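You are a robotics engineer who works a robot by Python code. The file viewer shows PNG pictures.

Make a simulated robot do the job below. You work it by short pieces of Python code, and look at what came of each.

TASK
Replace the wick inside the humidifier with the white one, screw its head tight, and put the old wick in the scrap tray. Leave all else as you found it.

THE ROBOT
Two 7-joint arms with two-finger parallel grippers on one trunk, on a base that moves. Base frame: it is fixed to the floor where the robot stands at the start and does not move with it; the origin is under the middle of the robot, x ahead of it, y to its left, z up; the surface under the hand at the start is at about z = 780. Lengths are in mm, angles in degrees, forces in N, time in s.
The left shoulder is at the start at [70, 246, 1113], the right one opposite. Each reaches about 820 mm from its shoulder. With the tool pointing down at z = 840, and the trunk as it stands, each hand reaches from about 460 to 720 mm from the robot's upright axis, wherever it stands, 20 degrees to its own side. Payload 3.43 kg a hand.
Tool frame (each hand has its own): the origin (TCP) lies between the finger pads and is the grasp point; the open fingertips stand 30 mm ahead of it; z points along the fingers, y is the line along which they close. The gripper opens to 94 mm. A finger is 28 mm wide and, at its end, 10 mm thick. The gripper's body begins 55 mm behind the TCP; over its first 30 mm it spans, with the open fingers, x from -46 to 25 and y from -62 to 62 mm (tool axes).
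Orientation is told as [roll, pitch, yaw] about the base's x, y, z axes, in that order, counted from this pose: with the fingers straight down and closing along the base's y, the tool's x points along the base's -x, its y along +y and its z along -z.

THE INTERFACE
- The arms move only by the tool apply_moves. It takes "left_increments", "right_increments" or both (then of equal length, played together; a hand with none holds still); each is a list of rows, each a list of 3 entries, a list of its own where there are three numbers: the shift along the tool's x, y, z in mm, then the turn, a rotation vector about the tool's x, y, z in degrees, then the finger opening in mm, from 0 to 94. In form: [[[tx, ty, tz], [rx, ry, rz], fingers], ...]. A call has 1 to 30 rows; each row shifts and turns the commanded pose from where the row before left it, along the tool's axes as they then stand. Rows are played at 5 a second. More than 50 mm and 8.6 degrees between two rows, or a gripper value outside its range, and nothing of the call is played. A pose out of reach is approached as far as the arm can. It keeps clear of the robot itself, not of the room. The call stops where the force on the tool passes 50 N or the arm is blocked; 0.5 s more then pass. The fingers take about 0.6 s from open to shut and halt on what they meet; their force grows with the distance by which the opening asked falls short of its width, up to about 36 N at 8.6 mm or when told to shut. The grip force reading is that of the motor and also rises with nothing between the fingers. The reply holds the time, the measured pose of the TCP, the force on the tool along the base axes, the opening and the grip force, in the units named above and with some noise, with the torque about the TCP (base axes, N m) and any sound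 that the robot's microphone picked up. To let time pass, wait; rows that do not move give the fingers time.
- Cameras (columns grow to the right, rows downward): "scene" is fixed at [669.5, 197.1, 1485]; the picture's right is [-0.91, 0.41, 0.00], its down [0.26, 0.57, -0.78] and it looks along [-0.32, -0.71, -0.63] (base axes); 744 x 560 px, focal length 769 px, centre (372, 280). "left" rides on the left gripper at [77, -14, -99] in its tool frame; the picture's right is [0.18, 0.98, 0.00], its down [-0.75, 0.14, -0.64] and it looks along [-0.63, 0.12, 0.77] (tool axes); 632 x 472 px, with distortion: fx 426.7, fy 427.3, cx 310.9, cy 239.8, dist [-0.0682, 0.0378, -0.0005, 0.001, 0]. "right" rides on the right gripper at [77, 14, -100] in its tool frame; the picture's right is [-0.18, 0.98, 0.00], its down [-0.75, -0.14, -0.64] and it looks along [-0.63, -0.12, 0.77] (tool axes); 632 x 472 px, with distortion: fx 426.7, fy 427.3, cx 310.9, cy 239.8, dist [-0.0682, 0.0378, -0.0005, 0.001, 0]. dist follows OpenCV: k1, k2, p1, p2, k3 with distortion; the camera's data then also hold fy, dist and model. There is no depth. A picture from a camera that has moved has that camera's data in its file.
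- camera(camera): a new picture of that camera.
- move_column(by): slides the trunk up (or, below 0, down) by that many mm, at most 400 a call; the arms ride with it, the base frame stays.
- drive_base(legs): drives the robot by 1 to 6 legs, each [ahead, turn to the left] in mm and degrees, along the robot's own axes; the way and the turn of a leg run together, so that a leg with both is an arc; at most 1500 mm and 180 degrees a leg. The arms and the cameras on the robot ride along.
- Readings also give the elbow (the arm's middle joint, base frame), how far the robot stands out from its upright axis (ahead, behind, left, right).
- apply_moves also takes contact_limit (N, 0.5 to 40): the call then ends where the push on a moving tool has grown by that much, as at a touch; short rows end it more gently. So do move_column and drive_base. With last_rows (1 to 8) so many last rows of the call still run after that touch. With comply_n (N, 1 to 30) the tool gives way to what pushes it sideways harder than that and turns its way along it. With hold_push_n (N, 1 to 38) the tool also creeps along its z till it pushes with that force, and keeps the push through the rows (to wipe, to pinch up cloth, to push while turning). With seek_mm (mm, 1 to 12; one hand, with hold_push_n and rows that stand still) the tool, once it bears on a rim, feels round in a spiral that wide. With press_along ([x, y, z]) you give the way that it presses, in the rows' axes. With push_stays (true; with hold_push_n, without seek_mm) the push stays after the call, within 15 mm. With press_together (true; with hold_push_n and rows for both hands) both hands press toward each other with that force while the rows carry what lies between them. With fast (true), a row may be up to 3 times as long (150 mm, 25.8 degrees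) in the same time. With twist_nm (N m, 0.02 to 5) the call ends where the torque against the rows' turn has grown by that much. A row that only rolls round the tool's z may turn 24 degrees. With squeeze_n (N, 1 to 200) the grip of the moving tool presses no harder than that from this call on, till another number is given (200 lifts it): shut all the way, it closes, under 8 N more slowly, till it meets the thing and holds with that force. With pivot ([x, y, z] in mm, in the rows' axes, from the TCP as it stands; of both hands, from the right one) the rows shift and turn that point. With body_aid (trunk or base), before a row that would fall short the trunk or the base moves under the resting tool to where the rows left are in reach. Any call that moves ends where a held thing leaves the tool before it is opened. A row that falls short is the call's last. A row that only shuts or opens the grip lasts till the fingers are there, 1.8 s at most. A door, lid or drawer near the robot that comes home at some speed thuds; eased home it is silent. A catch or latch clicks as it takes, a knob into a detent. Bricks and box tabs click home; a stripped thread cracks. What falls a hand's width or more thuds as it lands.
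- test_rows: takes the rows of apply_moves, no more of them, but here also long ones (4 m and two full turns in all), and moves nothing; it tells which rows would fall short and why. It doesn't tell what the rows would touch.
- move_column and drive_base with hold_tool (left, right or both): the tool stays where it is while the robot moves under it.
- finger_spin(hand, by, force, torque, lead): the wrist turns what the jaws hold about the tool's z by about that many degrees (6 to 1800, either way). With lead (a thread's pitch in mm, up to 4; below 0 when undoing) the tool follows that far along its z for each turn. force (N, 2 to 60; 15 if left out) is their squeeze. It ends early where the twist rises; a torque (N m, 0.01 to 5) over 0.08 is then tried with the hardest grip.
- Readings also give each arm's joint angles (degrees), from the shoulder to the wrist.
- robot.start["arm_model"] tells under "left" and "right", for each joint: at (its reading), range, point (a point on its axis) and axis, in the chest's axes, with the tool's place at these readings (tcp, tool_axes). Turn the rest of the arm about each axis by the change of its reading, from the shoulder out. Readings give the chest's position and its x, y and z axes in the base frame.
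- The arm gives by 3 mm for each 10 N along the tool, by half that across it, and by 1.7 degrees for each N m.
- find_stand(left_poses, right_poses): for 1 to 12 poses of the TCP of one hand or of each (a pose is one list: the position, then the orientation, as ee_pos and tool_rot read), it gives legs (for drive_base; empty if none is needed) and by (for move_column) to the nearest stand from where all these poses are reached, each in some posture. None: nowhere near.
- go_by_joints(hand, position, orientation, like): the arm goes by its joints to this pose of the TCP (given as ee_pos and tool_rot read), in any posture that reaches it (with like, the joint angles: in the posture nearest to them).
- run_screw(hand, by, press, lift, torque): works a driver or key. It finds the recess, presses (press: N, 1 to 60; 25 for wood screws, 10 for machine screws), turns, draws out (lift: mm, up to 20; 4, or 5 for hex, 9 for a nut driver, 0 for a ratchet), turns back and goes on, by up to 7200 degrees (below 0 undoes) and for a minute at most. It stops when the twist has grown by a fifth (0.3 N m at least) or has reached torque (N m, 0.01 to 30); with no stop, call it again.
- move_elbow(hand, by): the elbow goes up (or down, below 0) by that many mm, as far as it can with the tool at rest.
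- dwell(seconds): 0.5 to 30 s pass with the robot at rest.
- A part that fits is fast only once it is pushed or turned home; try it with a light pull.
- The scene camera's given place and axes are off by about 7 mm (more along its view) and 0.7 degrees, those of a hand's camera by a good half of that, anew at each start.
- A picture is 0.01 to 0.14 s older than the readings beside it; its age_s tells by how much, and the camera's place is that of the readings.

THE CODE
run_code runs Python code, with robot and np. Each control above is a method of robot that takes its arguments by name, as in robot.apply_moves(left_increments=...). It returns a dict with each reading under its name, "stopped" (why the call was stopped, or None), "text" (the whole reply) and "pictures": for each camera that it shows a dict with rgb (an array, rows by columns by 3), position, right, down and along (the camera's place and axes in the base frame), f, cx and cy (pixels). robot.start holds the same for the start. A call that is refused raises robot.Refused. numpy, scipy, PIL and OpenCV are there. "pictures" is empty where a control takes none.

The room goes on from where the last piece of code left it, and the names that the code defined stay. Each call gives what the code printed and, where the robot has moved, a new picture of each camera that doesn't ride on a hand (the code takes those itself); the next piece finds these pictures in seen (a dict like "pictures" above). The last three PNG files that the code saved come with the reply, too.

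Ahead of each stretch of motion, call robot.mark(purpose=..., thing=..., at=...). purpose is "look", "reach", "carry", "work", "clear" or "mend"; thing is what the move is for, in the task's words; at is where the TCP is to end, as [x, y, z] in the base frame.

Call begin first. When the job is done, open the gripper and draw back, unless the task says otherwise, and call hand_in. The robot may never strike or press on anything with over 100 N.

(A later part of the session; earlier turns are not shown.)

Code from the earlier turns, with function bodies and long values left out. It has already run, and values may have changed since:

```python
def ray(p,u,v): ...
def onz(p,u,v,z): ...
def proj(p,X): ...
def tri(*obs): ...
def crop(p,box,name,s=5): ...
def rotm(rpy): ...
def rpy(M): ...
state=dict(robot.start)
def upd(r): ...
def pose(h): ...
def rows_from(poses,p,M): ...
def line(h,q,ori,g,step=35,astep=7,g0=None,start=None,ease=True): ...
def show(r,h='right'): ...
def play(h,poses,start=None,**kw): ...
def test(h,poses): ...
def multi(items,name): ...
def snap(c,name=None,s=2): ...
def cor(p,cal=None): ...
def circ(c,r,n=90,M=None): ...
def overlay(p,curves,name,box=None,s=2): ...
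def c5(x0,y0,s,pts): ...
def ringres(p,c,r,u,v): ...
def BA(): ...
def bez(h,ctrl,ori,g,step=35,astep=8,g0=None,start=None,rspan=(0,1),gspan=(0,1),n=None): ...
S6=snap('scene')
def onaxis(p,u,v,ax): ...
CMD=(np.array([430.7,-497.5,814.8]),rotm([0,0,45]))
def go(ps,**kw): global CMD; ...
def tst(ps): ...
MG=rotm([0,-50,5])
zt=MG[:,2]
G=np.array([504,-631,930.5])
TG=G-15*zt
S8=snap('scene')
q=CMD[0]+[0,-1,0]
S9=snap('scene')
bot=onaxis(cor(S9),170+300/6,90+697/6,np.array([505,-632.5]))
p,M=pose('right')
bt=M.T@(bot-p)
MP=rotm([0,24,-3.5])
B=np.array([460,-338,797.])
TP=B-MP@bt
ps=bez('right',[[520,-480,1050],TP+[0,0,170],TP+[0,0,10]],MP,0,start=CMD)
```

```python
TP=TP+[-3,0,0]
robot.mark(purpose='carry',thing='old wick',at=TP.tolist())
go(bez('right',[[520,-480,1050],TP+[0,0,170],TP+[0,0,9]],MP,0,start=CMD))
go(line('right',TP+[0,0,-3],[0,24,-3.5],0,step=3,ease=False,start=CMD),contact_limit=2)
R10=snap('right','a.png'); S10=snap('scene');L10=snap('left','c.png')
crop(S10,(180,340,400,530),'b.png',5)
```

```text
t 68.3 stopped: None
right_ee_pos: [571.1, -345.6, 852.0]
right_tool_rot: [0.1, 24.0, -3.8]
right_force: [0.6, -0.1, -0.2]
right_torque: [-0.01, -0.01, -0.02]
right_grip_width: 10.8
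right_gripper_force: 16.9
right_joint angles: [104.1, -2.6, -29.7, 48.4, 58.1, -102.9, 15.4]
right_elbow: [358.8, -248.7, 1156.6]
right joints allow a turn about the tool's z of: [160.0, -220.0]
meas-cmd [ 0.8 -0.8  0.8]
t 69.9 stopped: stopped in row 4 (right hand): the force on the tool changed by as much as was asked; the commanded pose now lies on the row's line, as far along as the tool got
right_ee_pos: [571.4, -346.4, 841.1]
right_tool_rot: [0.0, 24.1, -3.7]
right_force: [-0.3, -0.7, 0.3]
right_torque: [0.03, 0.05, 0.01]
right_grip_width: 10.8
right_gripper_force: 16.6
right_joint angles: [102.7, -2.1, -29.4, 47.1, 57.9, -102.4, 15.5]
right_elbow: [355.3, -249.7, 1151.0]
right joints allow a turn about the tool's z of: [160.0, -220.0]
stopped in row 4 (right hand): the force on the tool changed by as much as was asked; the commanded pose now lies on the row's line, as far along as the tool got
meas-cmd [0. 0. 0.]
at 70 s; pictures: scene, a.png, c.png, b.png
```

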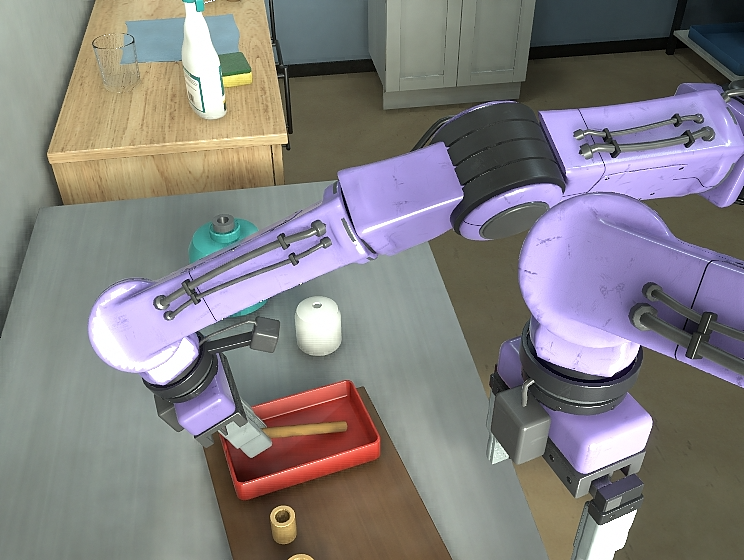

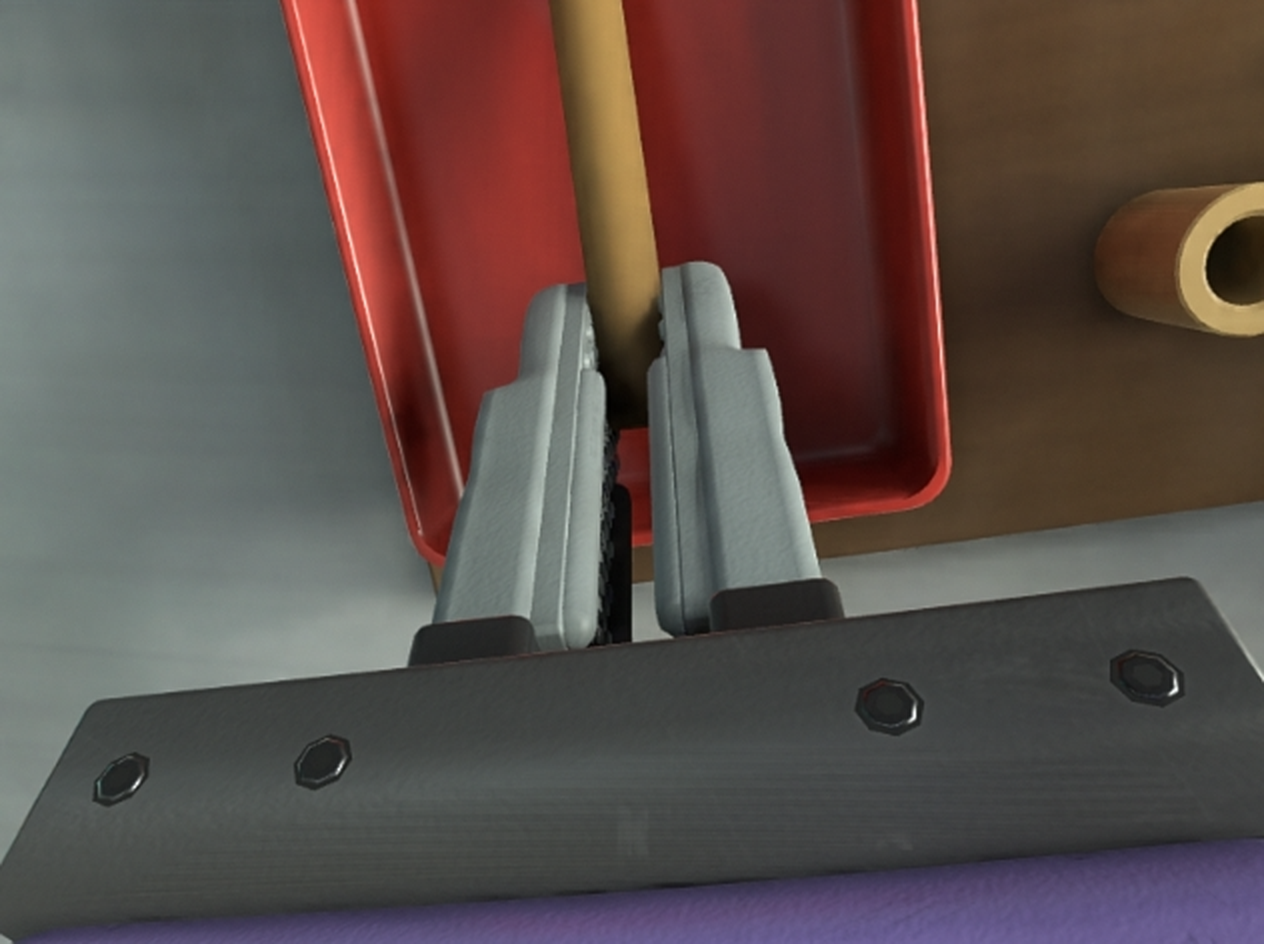

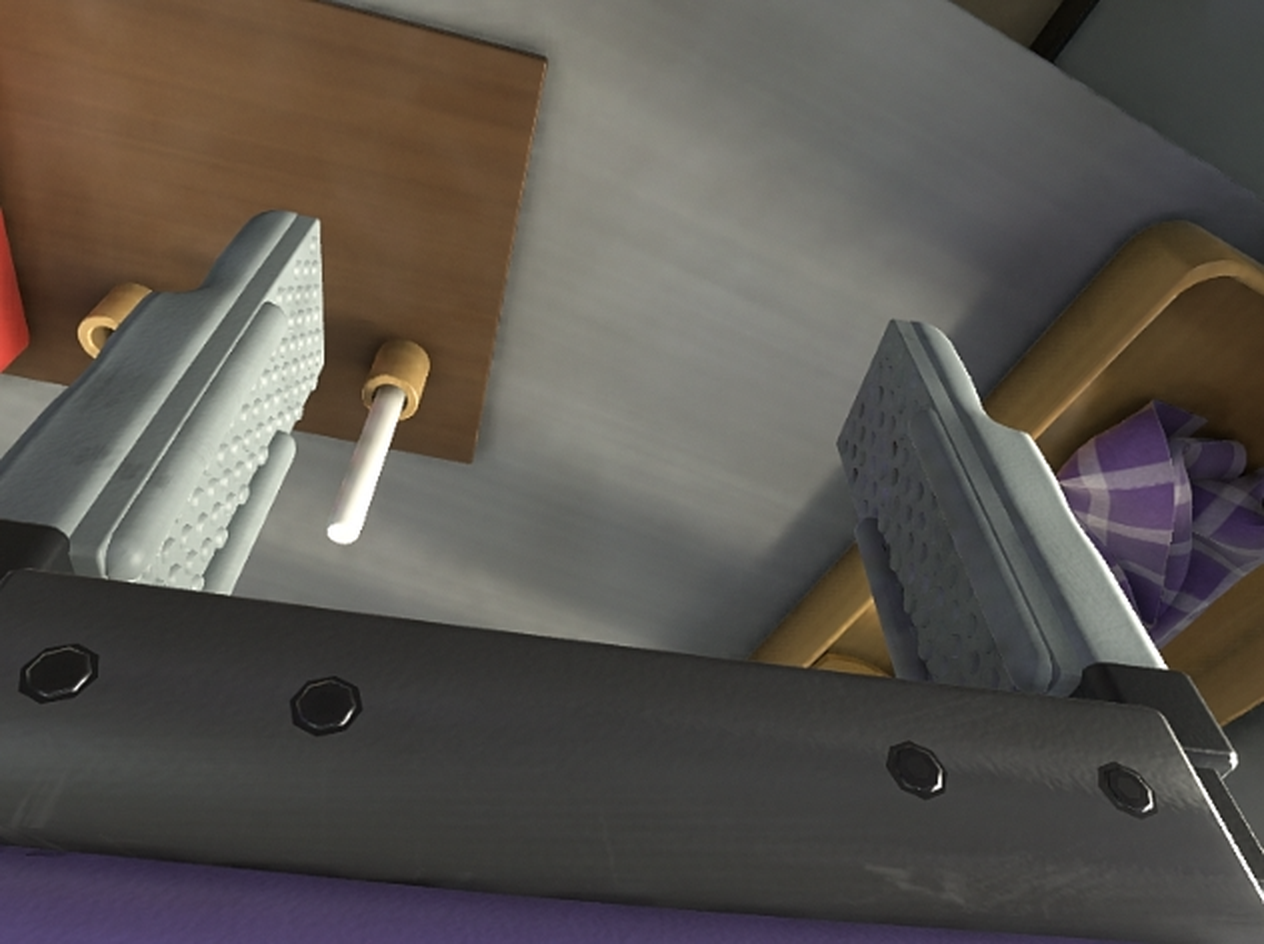

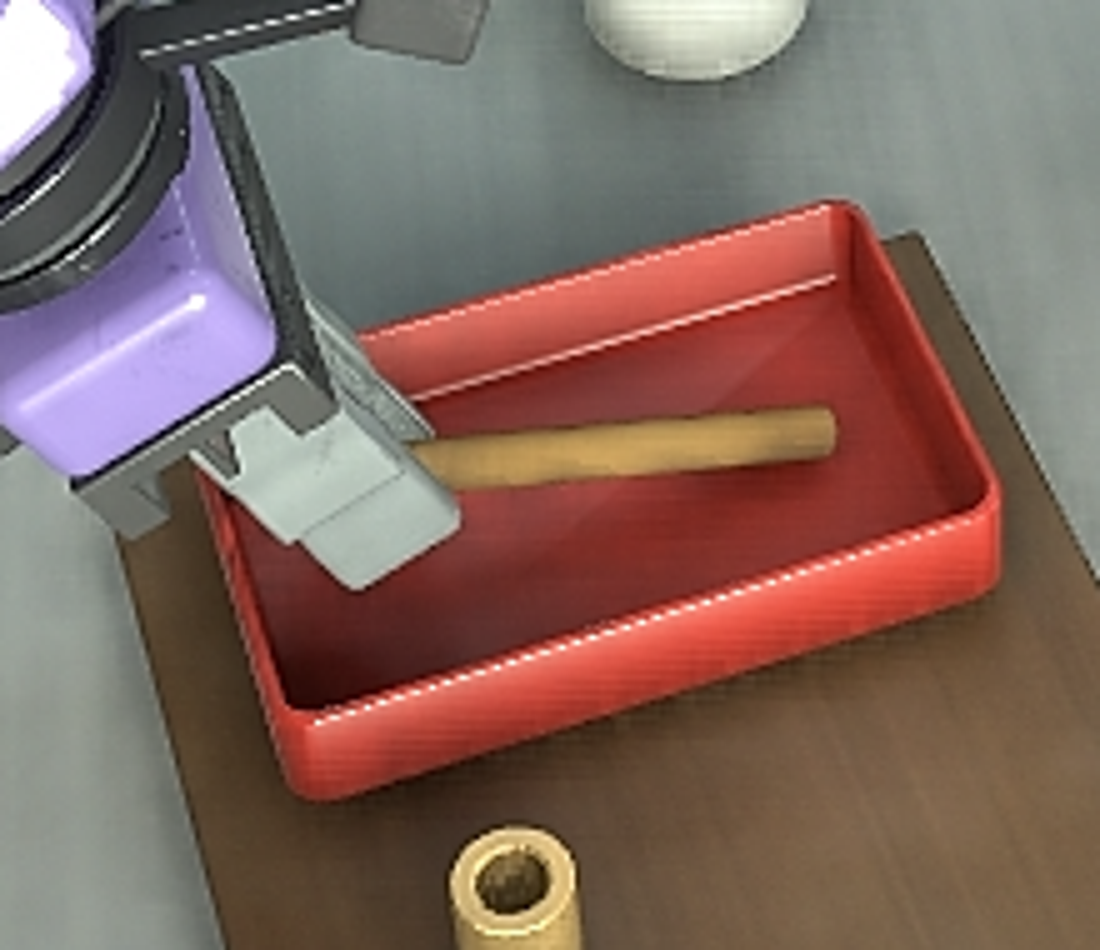

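```python
MW=rotm([0,0,35]);HW=np.array([574,-123.5,948.])
ps=bez('right',[CMD[0]+[0,0,120],[574,-260,975],HW],MW,40,g0=32,start=CMD,rspan=(.1,1))
tst(ps+[(HW+[0,0,-45],MW,40)])
robot.mark(purpose='clear',thing='old wick',at=CMD[0].tolist())
go([(CMD[0],CMD[1],32)])
robot.mark(purpose='reach',thing='white wick',at=[574,-123.5,906])
go(ps)
R11=snap('right'); S11=snap('scene');L11=snap('left','c.png')
cs=[circ([574,-123.5,z],r) for z,r in [(899,6),(812,12.5),(785,12.5)]]
overlay(R11,cs,'a.png',None,2)
```

```text
every row is in reach
t 70.6 stopped: None
right_ee_pos: [571.0, -345.8, 841.0]
right_tool_rot: [0.0, 24.1, -3.7]
right_force: [0.2, 0.3, 0.1]
right_mean force: [-0.24, -0.1, -0.02]
right_torque: [0.01, 0.01, -0.01]
right_grip_width: 32.0
right_gripper_force: 0.1
right_joint angles: [102.9, -2.2, -29.4, 47.6, 57.8, -102.2, 15.3]
right_elbow: [359.0, -249.3, 1150.2]
right joints allow a turn about the tool's z of: [160.0, -220.0]
meas-cmd [-0.4  0.6 -0.1]
t 73.6 stopped: None
right_ee_pos: [574.8, -121.6, 949.0]
right_tool_rot: [0.2, 0.5, 35.0]
right_force: [-0.2, -0.2, 0.3]
right_torque: [0.01, 0.01, 0.03]
right_grip_width: 41.0
right_gripper_force: 0.1
right_joint angles: [136.6, -12.5, 6.9, 78.6, 23.5, -67.2, -5.8]
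right_elbow: [284.4, -177.3, 1297.5]
right joints allow a turn about the tool's z of: [30.0, -220.0]
meas-cmd [0.8 1.9 1. ]
at 74 s; pictures: scene, c.png, a.png
```

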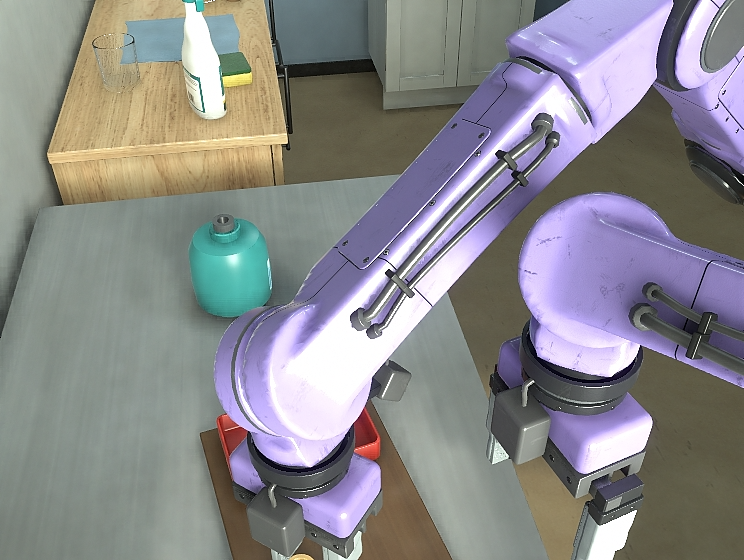

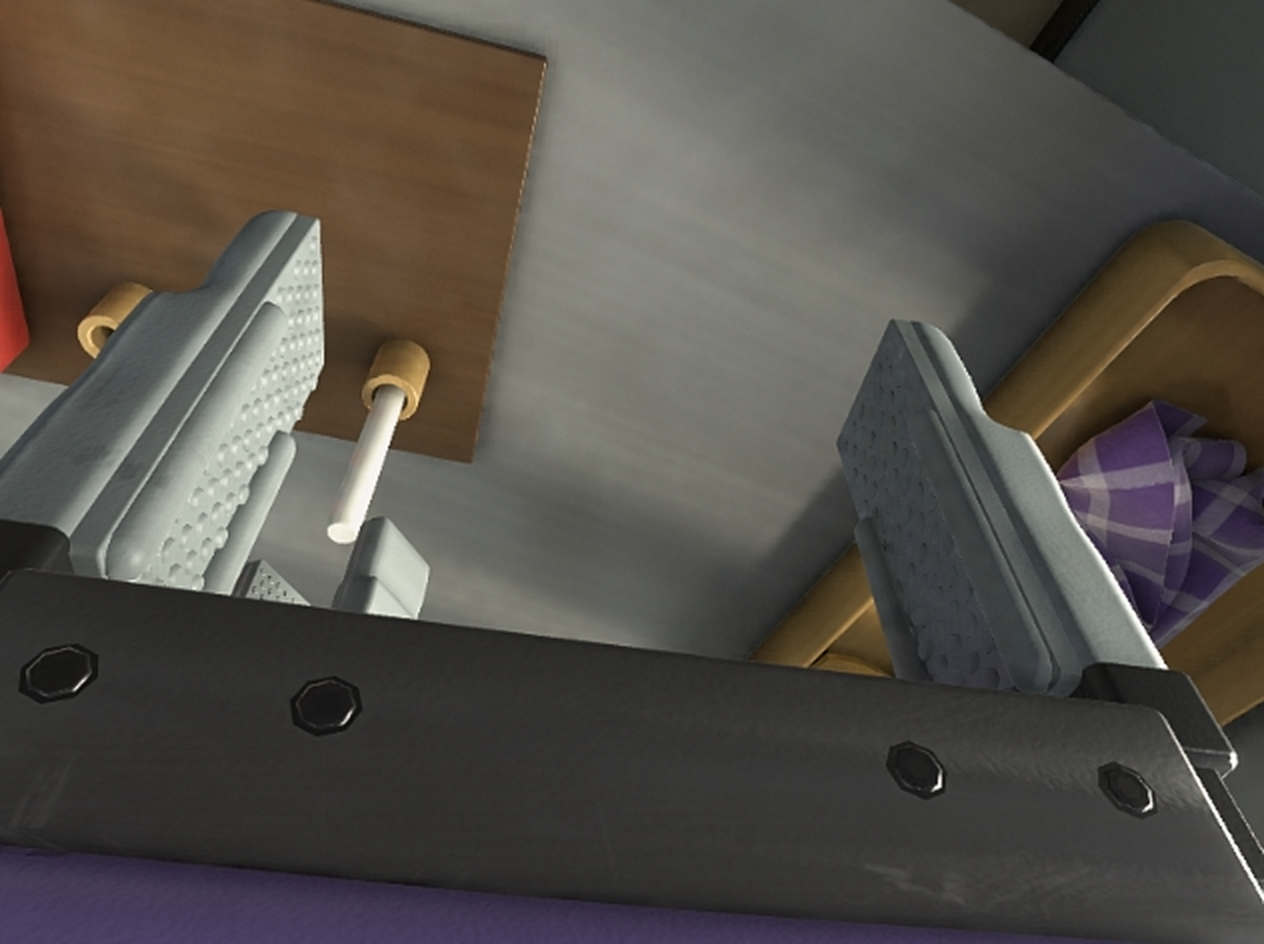

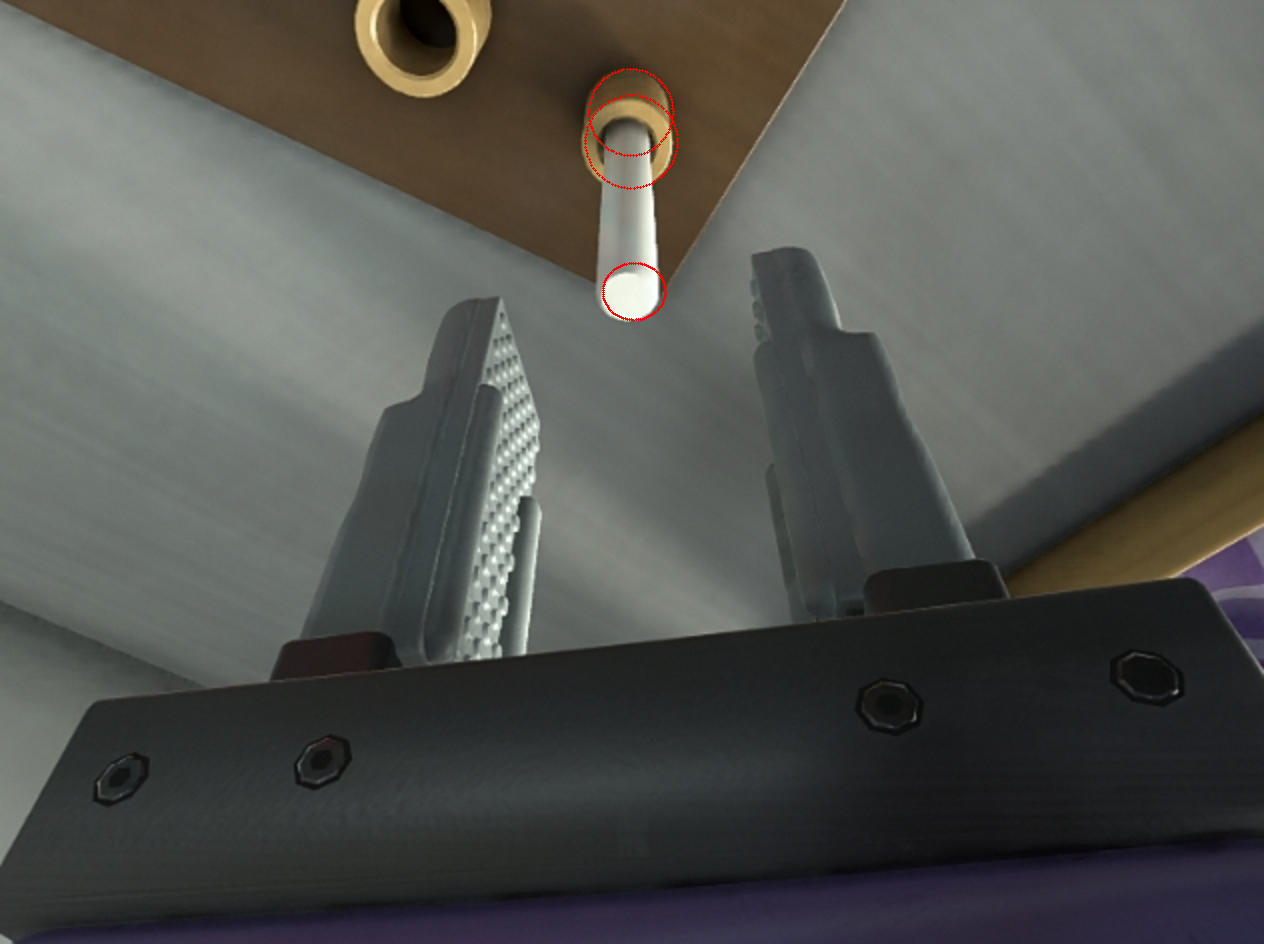

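```python
print(tri((cor(R11),314.3,147.7),(cor(L11),171.7,267)))
GW=np.array([574.8,-124.6,906.5])
robot.mark(purpose='reach',thing='white wick',at=GW.tolist())
go(bez('right',[GW],MW,30,g0=40,start=CMD,step=15))
R12=snap('right');L12=snap('left','c.png')
cs=[circ([575,-124,z],r) for z,r in [(899,6),(812,12.5),(785,12.5)]]
overlay(R12,cs,'a.png',None,2)
```

```text
(array([ 575.8, -123.8,  897.5]), [0.1, 0.1])
t 75.0 stopped: None
right_ee_pos: [574.3, -123.3, 907.2]
right_tool_rot: [-0.2, 0.2, 34.9]
right_force: [0.3, 0.2, -0.2]
right_torque: [0.05, 0.0, -0.03]
right_grip_width: 29.8
right_gripper_force: 0.0
right_joint angles: [132.2, -10.8, 8.6, 79.5, 16.9, -60.7, -5.2]
right_elbow: [297.4, -190.2, 1282.9]
right joints allow a turn about the tool's z of: [30.0, -210.0]
meas-cmd [-0.5  1.3  0.7]
at 75 s; pictures: scene, c.png, a.png
```

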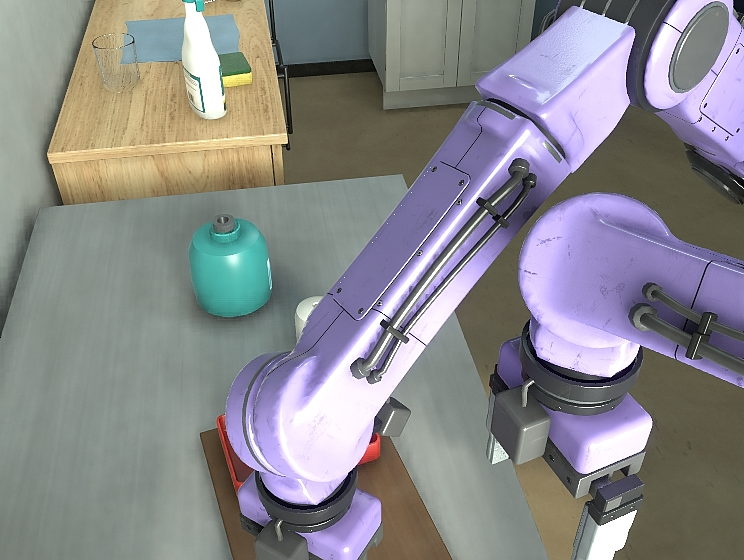

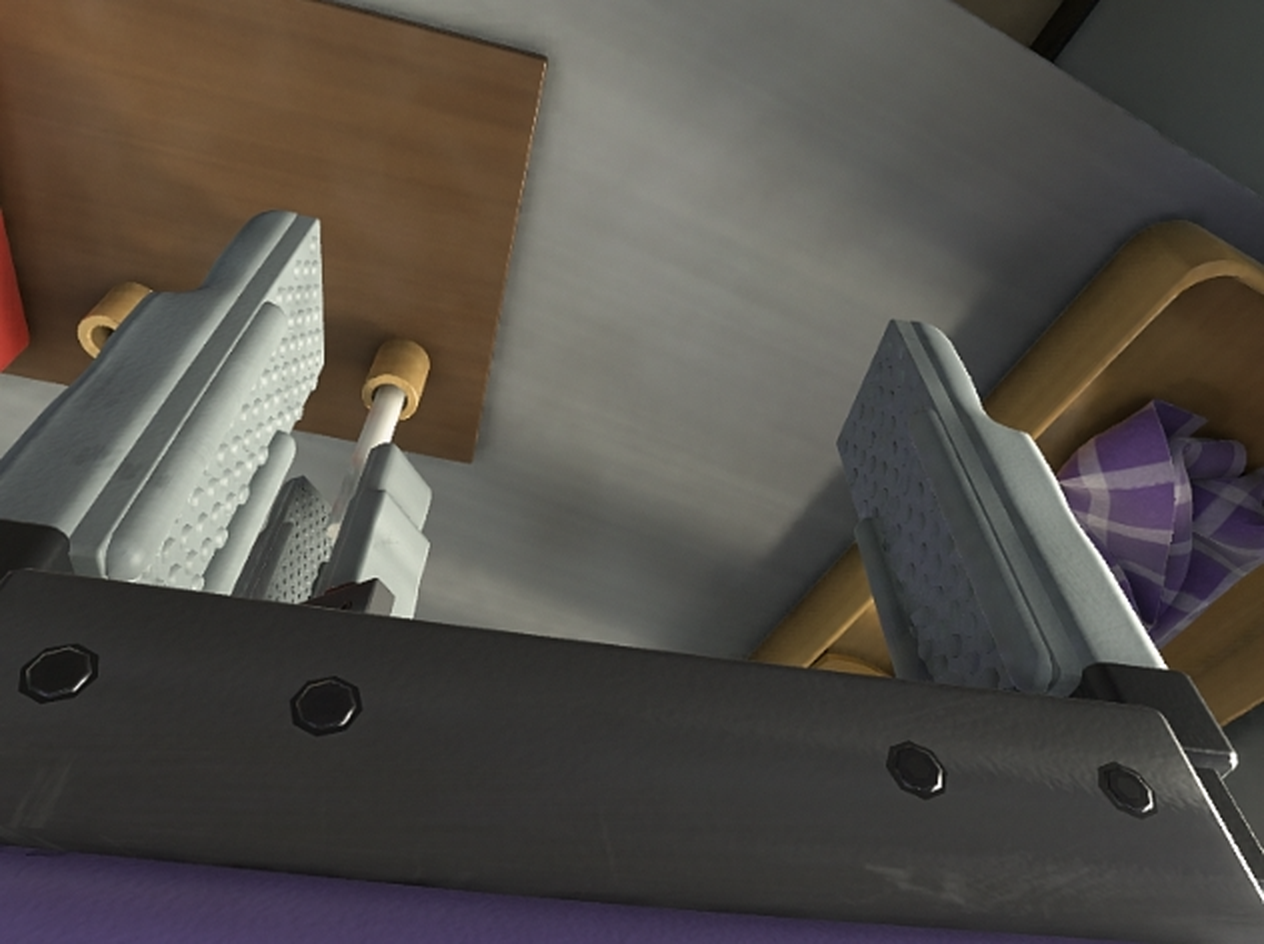

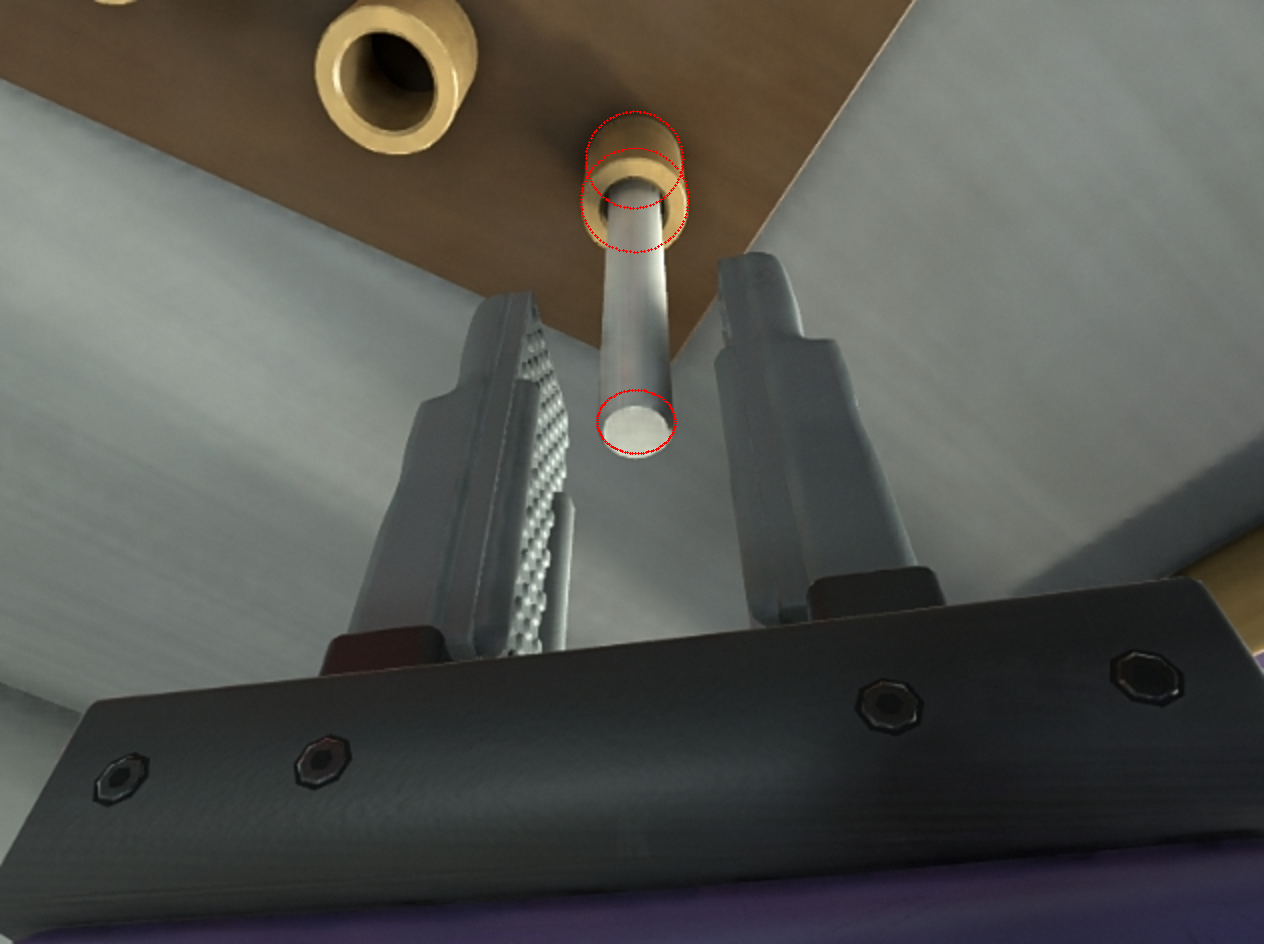

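```python
q=GW+[0.8,0,0]
go([(q,MW,0),(q,MW,0)],squeeze_n=14)
robot.mark(purpose='carry',thing='white wick',at=[504,-633,942])
MI=rotm([0,0,-25]);HI=np.array([503.6,-632.6,1038])
ps=[(q+[0,0,dz],MW,0) for dz in (5,15,29,46)]
ps+=bez('right',[q+[0,0,130],[540,-400,1075],HI+[0,0,40],HI],MI,0,start=ps[-1][:2],step=40)
print(np.array([x[0] for x in ps]))
if state['right_grip_width']>8:
    go(ps)
R13=snap('right','a.png'); S13=snap('scene')
crop(S13,(170,110,300,260),'b.png',7)
crop(R13,(260,10,370,150),'c.png',8)
```

```text
t 76.5 stopped: None
right_ee_pos: [574.8, -123.3, 907.4]
right_tool_rot: [-0.2, 0.2, 34.9]
right_force: [0.0, 0.5, 0.5]
right_torque: [0.02, 0.03, -0.02]
right_grip_width: 10.7
right_gripper_force: 14.7
right_joint angles: [132.1, -10.7, 8.6, 79.3, 17.0, -60.8, -5.2]
right_elbow: [300.1, -191.0, 1278.6]
right joints allow a turn about the tool's z of: [30.0, -210.0]
meas-cmd [-0.8  1.3  0.9]
[[ 575.6 -124.6  911.5]
 [ 575.6 -124.6  921.5]
 [ 575.6 -124.6  935.5]
 [ 575.6 -124.6  952.5]
 [ 575.2 -127.6  966.4]
 [ 573.8 -138.5  982.1]
 [ 571.3 -157.1  996.6]
 [ 568.1 -181.2 1009.3]
 [ 564.3 -209.5 1020.3]
 [ 560.  -241.1 1030. ]
 [ 555.3 -275.1 1038.3]
 [ 550.4 -310.8 1045.3]
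 [ 545.2 -347.7 1051.2]
 [ 540.  -384.9 1056. ]
 [ 534.7 -422.1 1059.6]
 [ 529.5 -458.4 1062. ]
 [ 524.4 -493.3 1063.4]
 [ 519.6 -526.2 1063.5]
 [ 515.1 -556.6 1062.4]
 [ 511.1 -583.6 1059.8]
 [ 507.6 -606.6 1055.6]
 [ 504.9 -624.5 1048.9]
 [ 503.6 -632.6 1038. ]]
t 81.6 stopped: None
right_ee_pos: [504.3, -631.7, 1039.2]
right_tool_rot: [0.2, 0.3, -24.7]
right_force: [0.4, -0.4, 0.1]
right_torque: [-0.01, -0.01, -0.02]
right_grip_width: 10.7
right_gripper_force: 14.7
right_joint angles: [136.5, 32.9, -26.2, 48.7, 25.7, -94.8, 12.7]
right_elbow: [251.1, -413.5, 1265.8]
right joints allow a turn about the tool's z of: [170.0, -210.0]
meas-cmd [0.7 0.9 1.2]
at 82 s; pictures: scene, a.png, b.png, c.png
```

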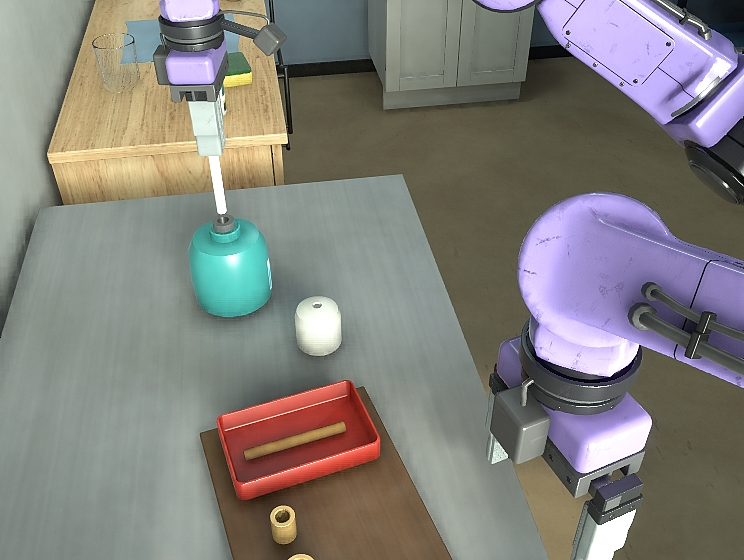

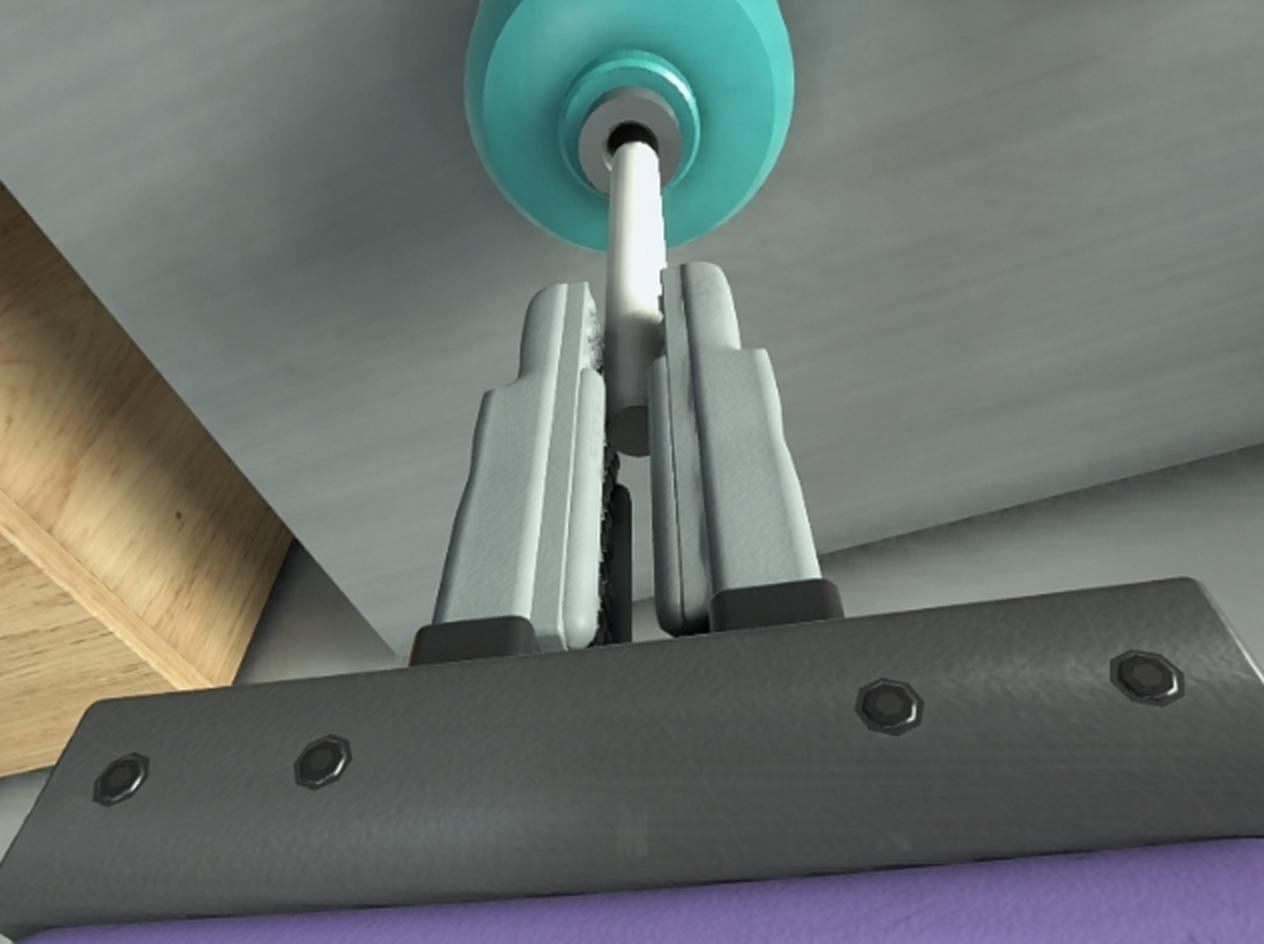

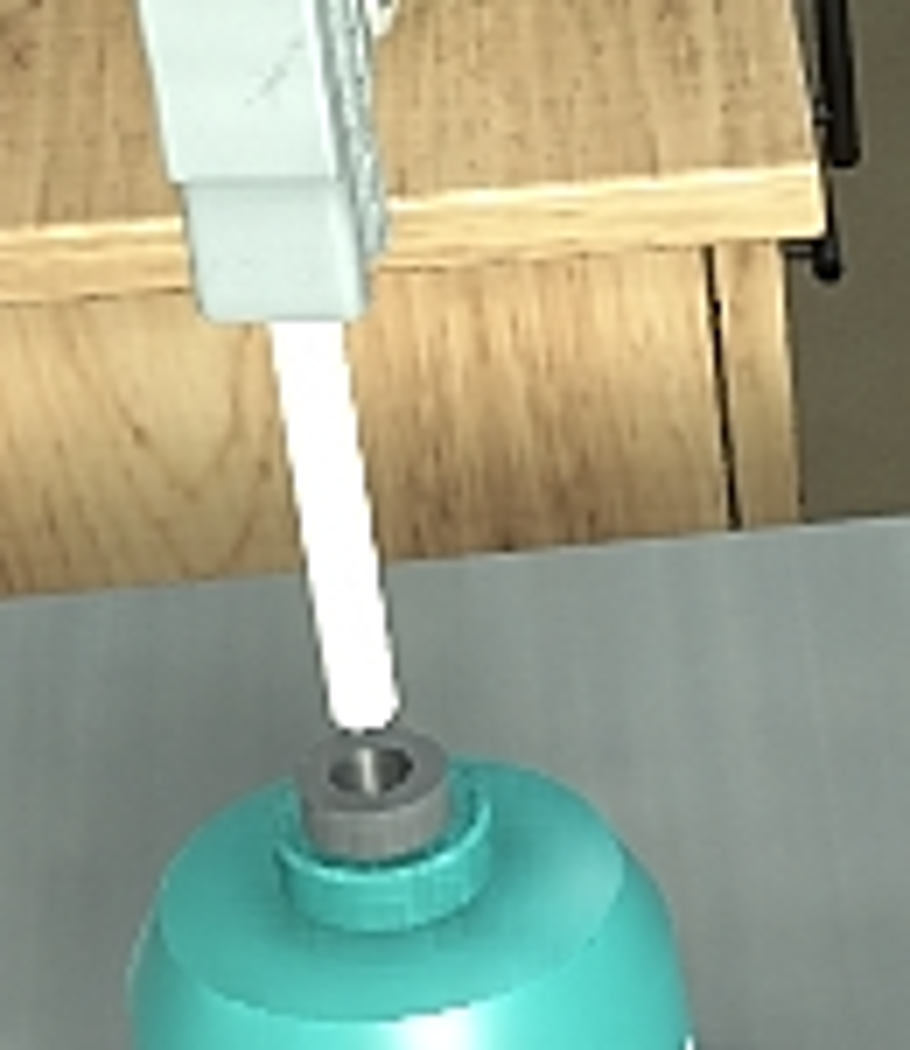

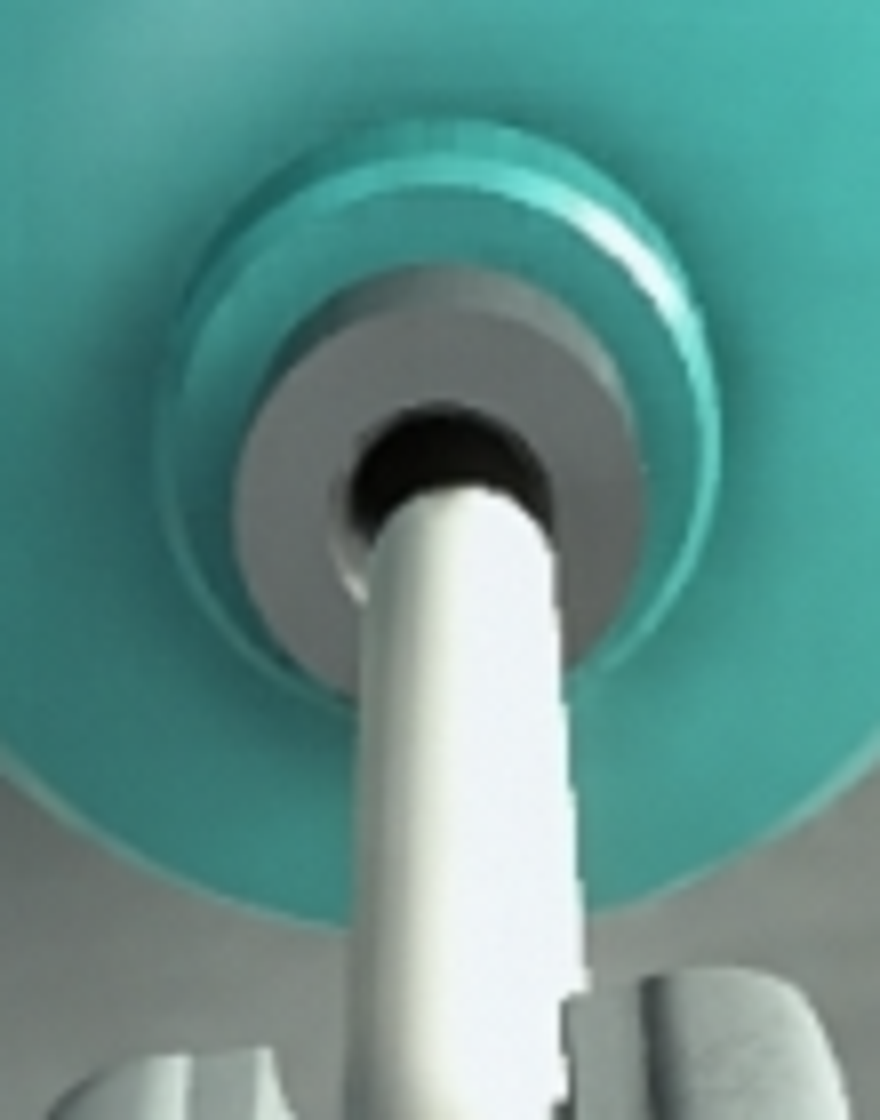

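```python
bore=tri((cor(R13),260+440/8,10+511/8),(cor(S13),170+371/7,110+770/7))
tip=tri((cor(R13),260+459/8,10+574/8),(cor(S13),170+363/7,110+711/7))
print(bore,tip,bore[0]-tip[0])
```

```text
(array([ 504.6, -632.4,  905.3]), [0.3, 0.3]) (array([ 504.8, -631.1,  919.3]), [0.3, 0.3]) [ -0.1  -1.3 -14. ]
at 82 s; pictures: none, as the robot has not moved
```

```python
robot.mark(purpose='carry',thing='white wick',at=[503.5,-633.5,940])
xy=CMD[0][:2]+[-0.1,-1.0]
ps=[(np.array([*xy,z]),MI,0) for z in [1034,1030,1026,1023,1020,1016,1011]+list(range(1006,950,-5))+[947,944,942,940,938,936]]
print(len(ps))
go(ps,contact_limit=3)
R14=snap('right','a.png'); S14=snap('scene')
crop(S14,(170,130,300,330),'b.png',5)
```

```text
25
t 87.2 stopped: stopped in row 25 (right hand): the force on the tool changed by as much as was asked; the commanded pose now lies on the row's line, as far along as the tool got
right_ee_pos: [503.5, -632.8, 941.2]
right_tool_rot: [0.1, 0.3, -24.7]
right_force: [0.7, -0.4, 2.1]
right_torque: [0.02, 0.01, -0.01]
right_grip_width: 10.7
right_gripper_force: 14.7
right_joint angles: [129.0, 34.9, -24.4, 54.4, 22.1, -79.1, 5.5]
right_elbow: [268.0, -422.1, 1235.4]
right joints allow a turn about the tool's z of: [180.0, -200.0]
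stopped in row 25 (right hand): the force on the tool changed by as much as was asked; the commanded pose now lies on the row's line, as far along as the tool got
meas-cmd [0. 0. 0.]
at 87 s; pictures: scene, a.png, b.png
```

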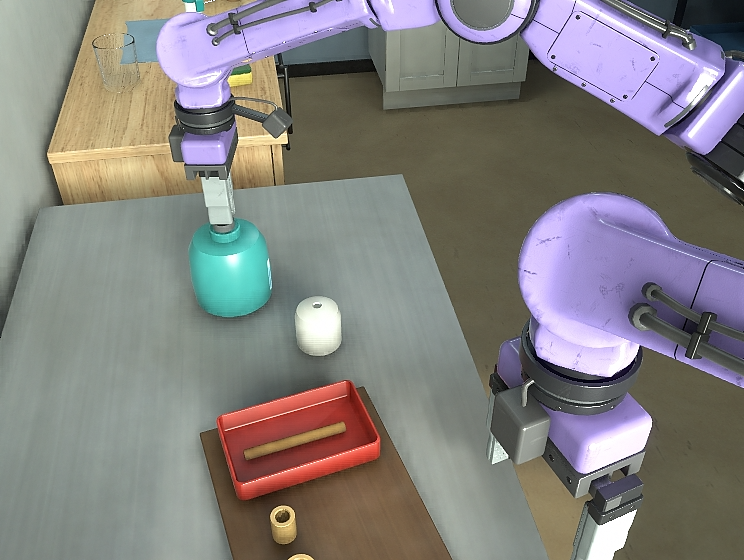

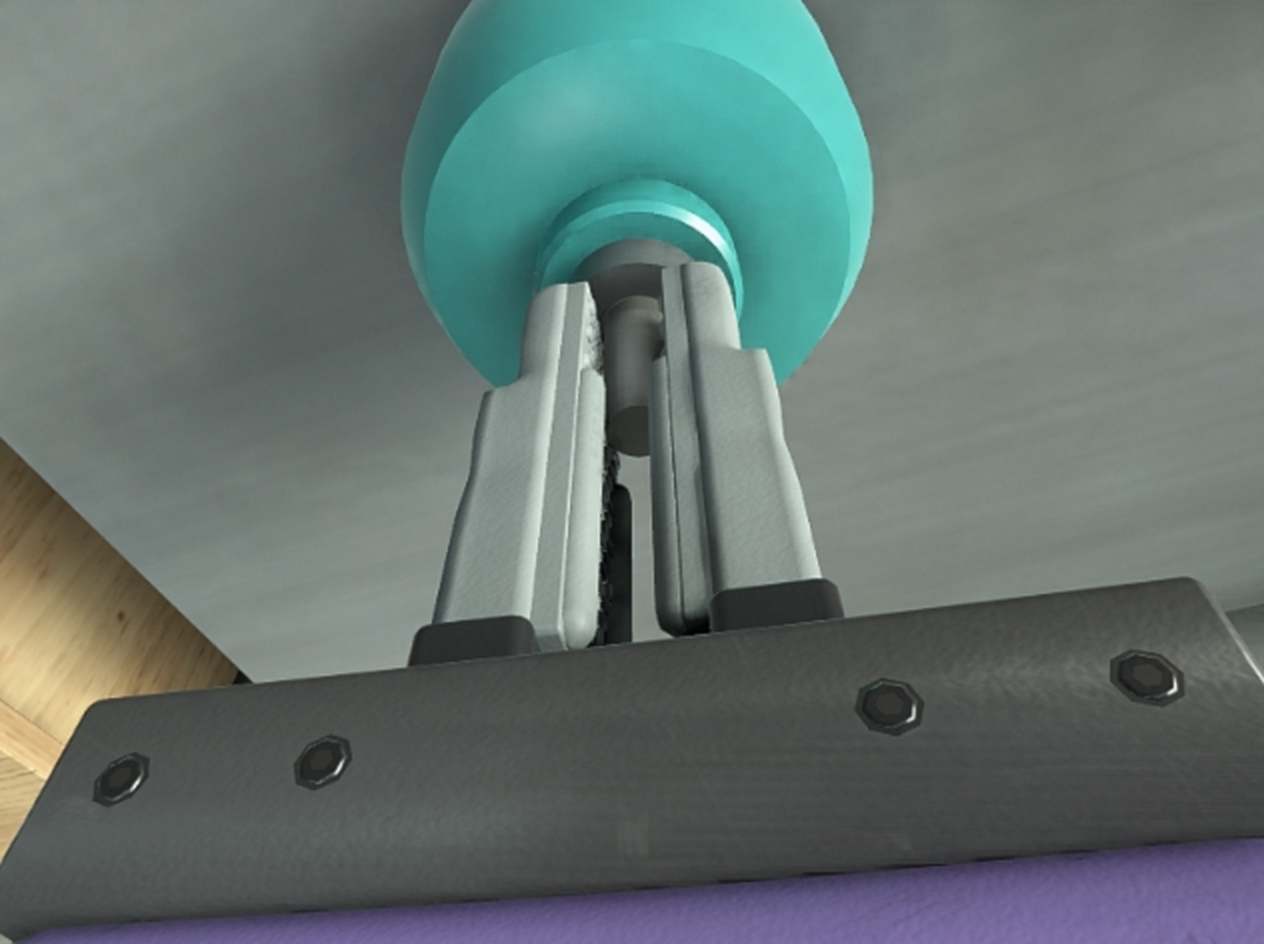

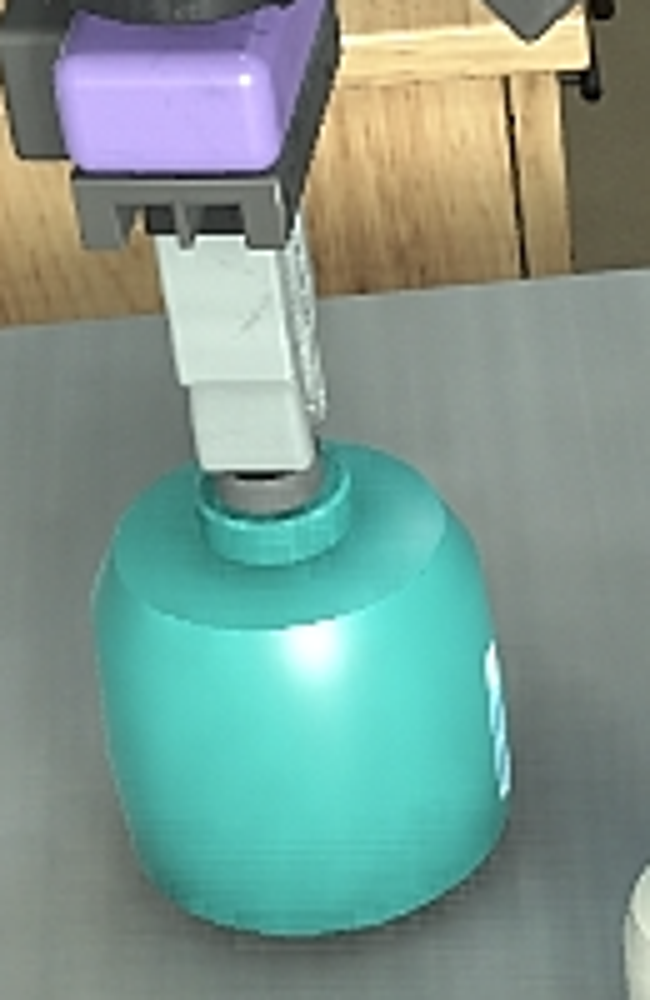

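```python
robot.mark(purpose='clear',thing='white wick',at=(CMD[0]+[0,0,35]).tolist())
q=CMD[0].copy()
go([(q,CMD[1],36)])
MH=rotm([0,0,45]);HH=np.array([430.4,-497,880])
robot.mark(purpose='reach',thing="humidifier's head",at=[430.4,-497,816])
ps=[(q+[0,0,dz],MI,g) for dz,g in ((8,38),(20,42),(35,46))]
ps+=bez('right',[q+[0,0,75],[430,-497,1020],HH],MH,80,g0=46,start=ps[-1][:2],gspan=(0,.7))
print(np.array([x[0] for x in ps]))
go(ps)
R15=snap('right'); S15=snap('scene')
cs=[circ([430.4,-497,z],r) for z,r in [(839,5.7),(779.5,28.5)]]
overlay(R15,cs,'a.png',None,2)
multi([(S6,(180,180,280,330),6),(S15,(180,180,280,330),6)],'b.png')
```

```text
t 87.8 stopped: None
right_ee_pos: [503.6, -633.0, 940.8]
right_tool_rot: [0.1, 0.3, -24.7]
right_force: [-0.1, -0.3, 0.2]
right_mean force: [0.0, -0.06, -0.18]
right_torque: [0.01, 0.01, 0.02]
right_grip_width: 35.8
right_gripper_force: 0.0
right_joint angles: [128.9, 34.9, -24.4, 54.4, 22.1, -79.1, 5.5]
right_elbow: [268.0, -422.1, 1235.4]
right joints allow a turn about the tool's z of: [180.0, -200.0]
meas-cmd [ 0.1 -0.2 -0.4]
[[ 503.5 -632.8  949.2]
 [ 503.5 -632.8  961.2]
 [ 503.5 -632.8  976.2]
 [ 501.8 -629.6  986.1]
 [ 495.7 -618.5  995.1]
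 [ 486.7 -601.7  999.8]
 [ 475.9 -581.8  999.6]
 [ 464.5 -560.7  994. ]
 [ 453.6 -540.4  982.8]
 [ 444.3 -523.2  966.4]
 [ 437.5 -510.5  946.4]
 [ 433.4 -502.7  925.5]
 [ 431.3 -498.8  906.4]
 [ 430.5 -497.3  890.8]
 [ 430.4 -497.   880. ]]
t 91.4 stopped: None
right_ee_pos: [431.6, -498.2, 879.6]
right_tool_rot: [-0.1, 0.1, 44.7]
right_force: [-0.8, -0.3, 0.1]
right_torque: [0.0, 0.0, 0.04]
right_grip_width: 78.5
right_gripper_force: 0.0
right_joint angles: [151.7, 33.8, -21.5, 101.6, -13.3, -47.5, -48.6]
right_elbow: [205.8, -414.8, 1303.4]
right joints allow a turn about the tool's z of: [270.0, -170.0]
meas-cmd [ 1.2 -1.2 -0.4]
at 91 s; pictures: scene, a.png, b.png
```

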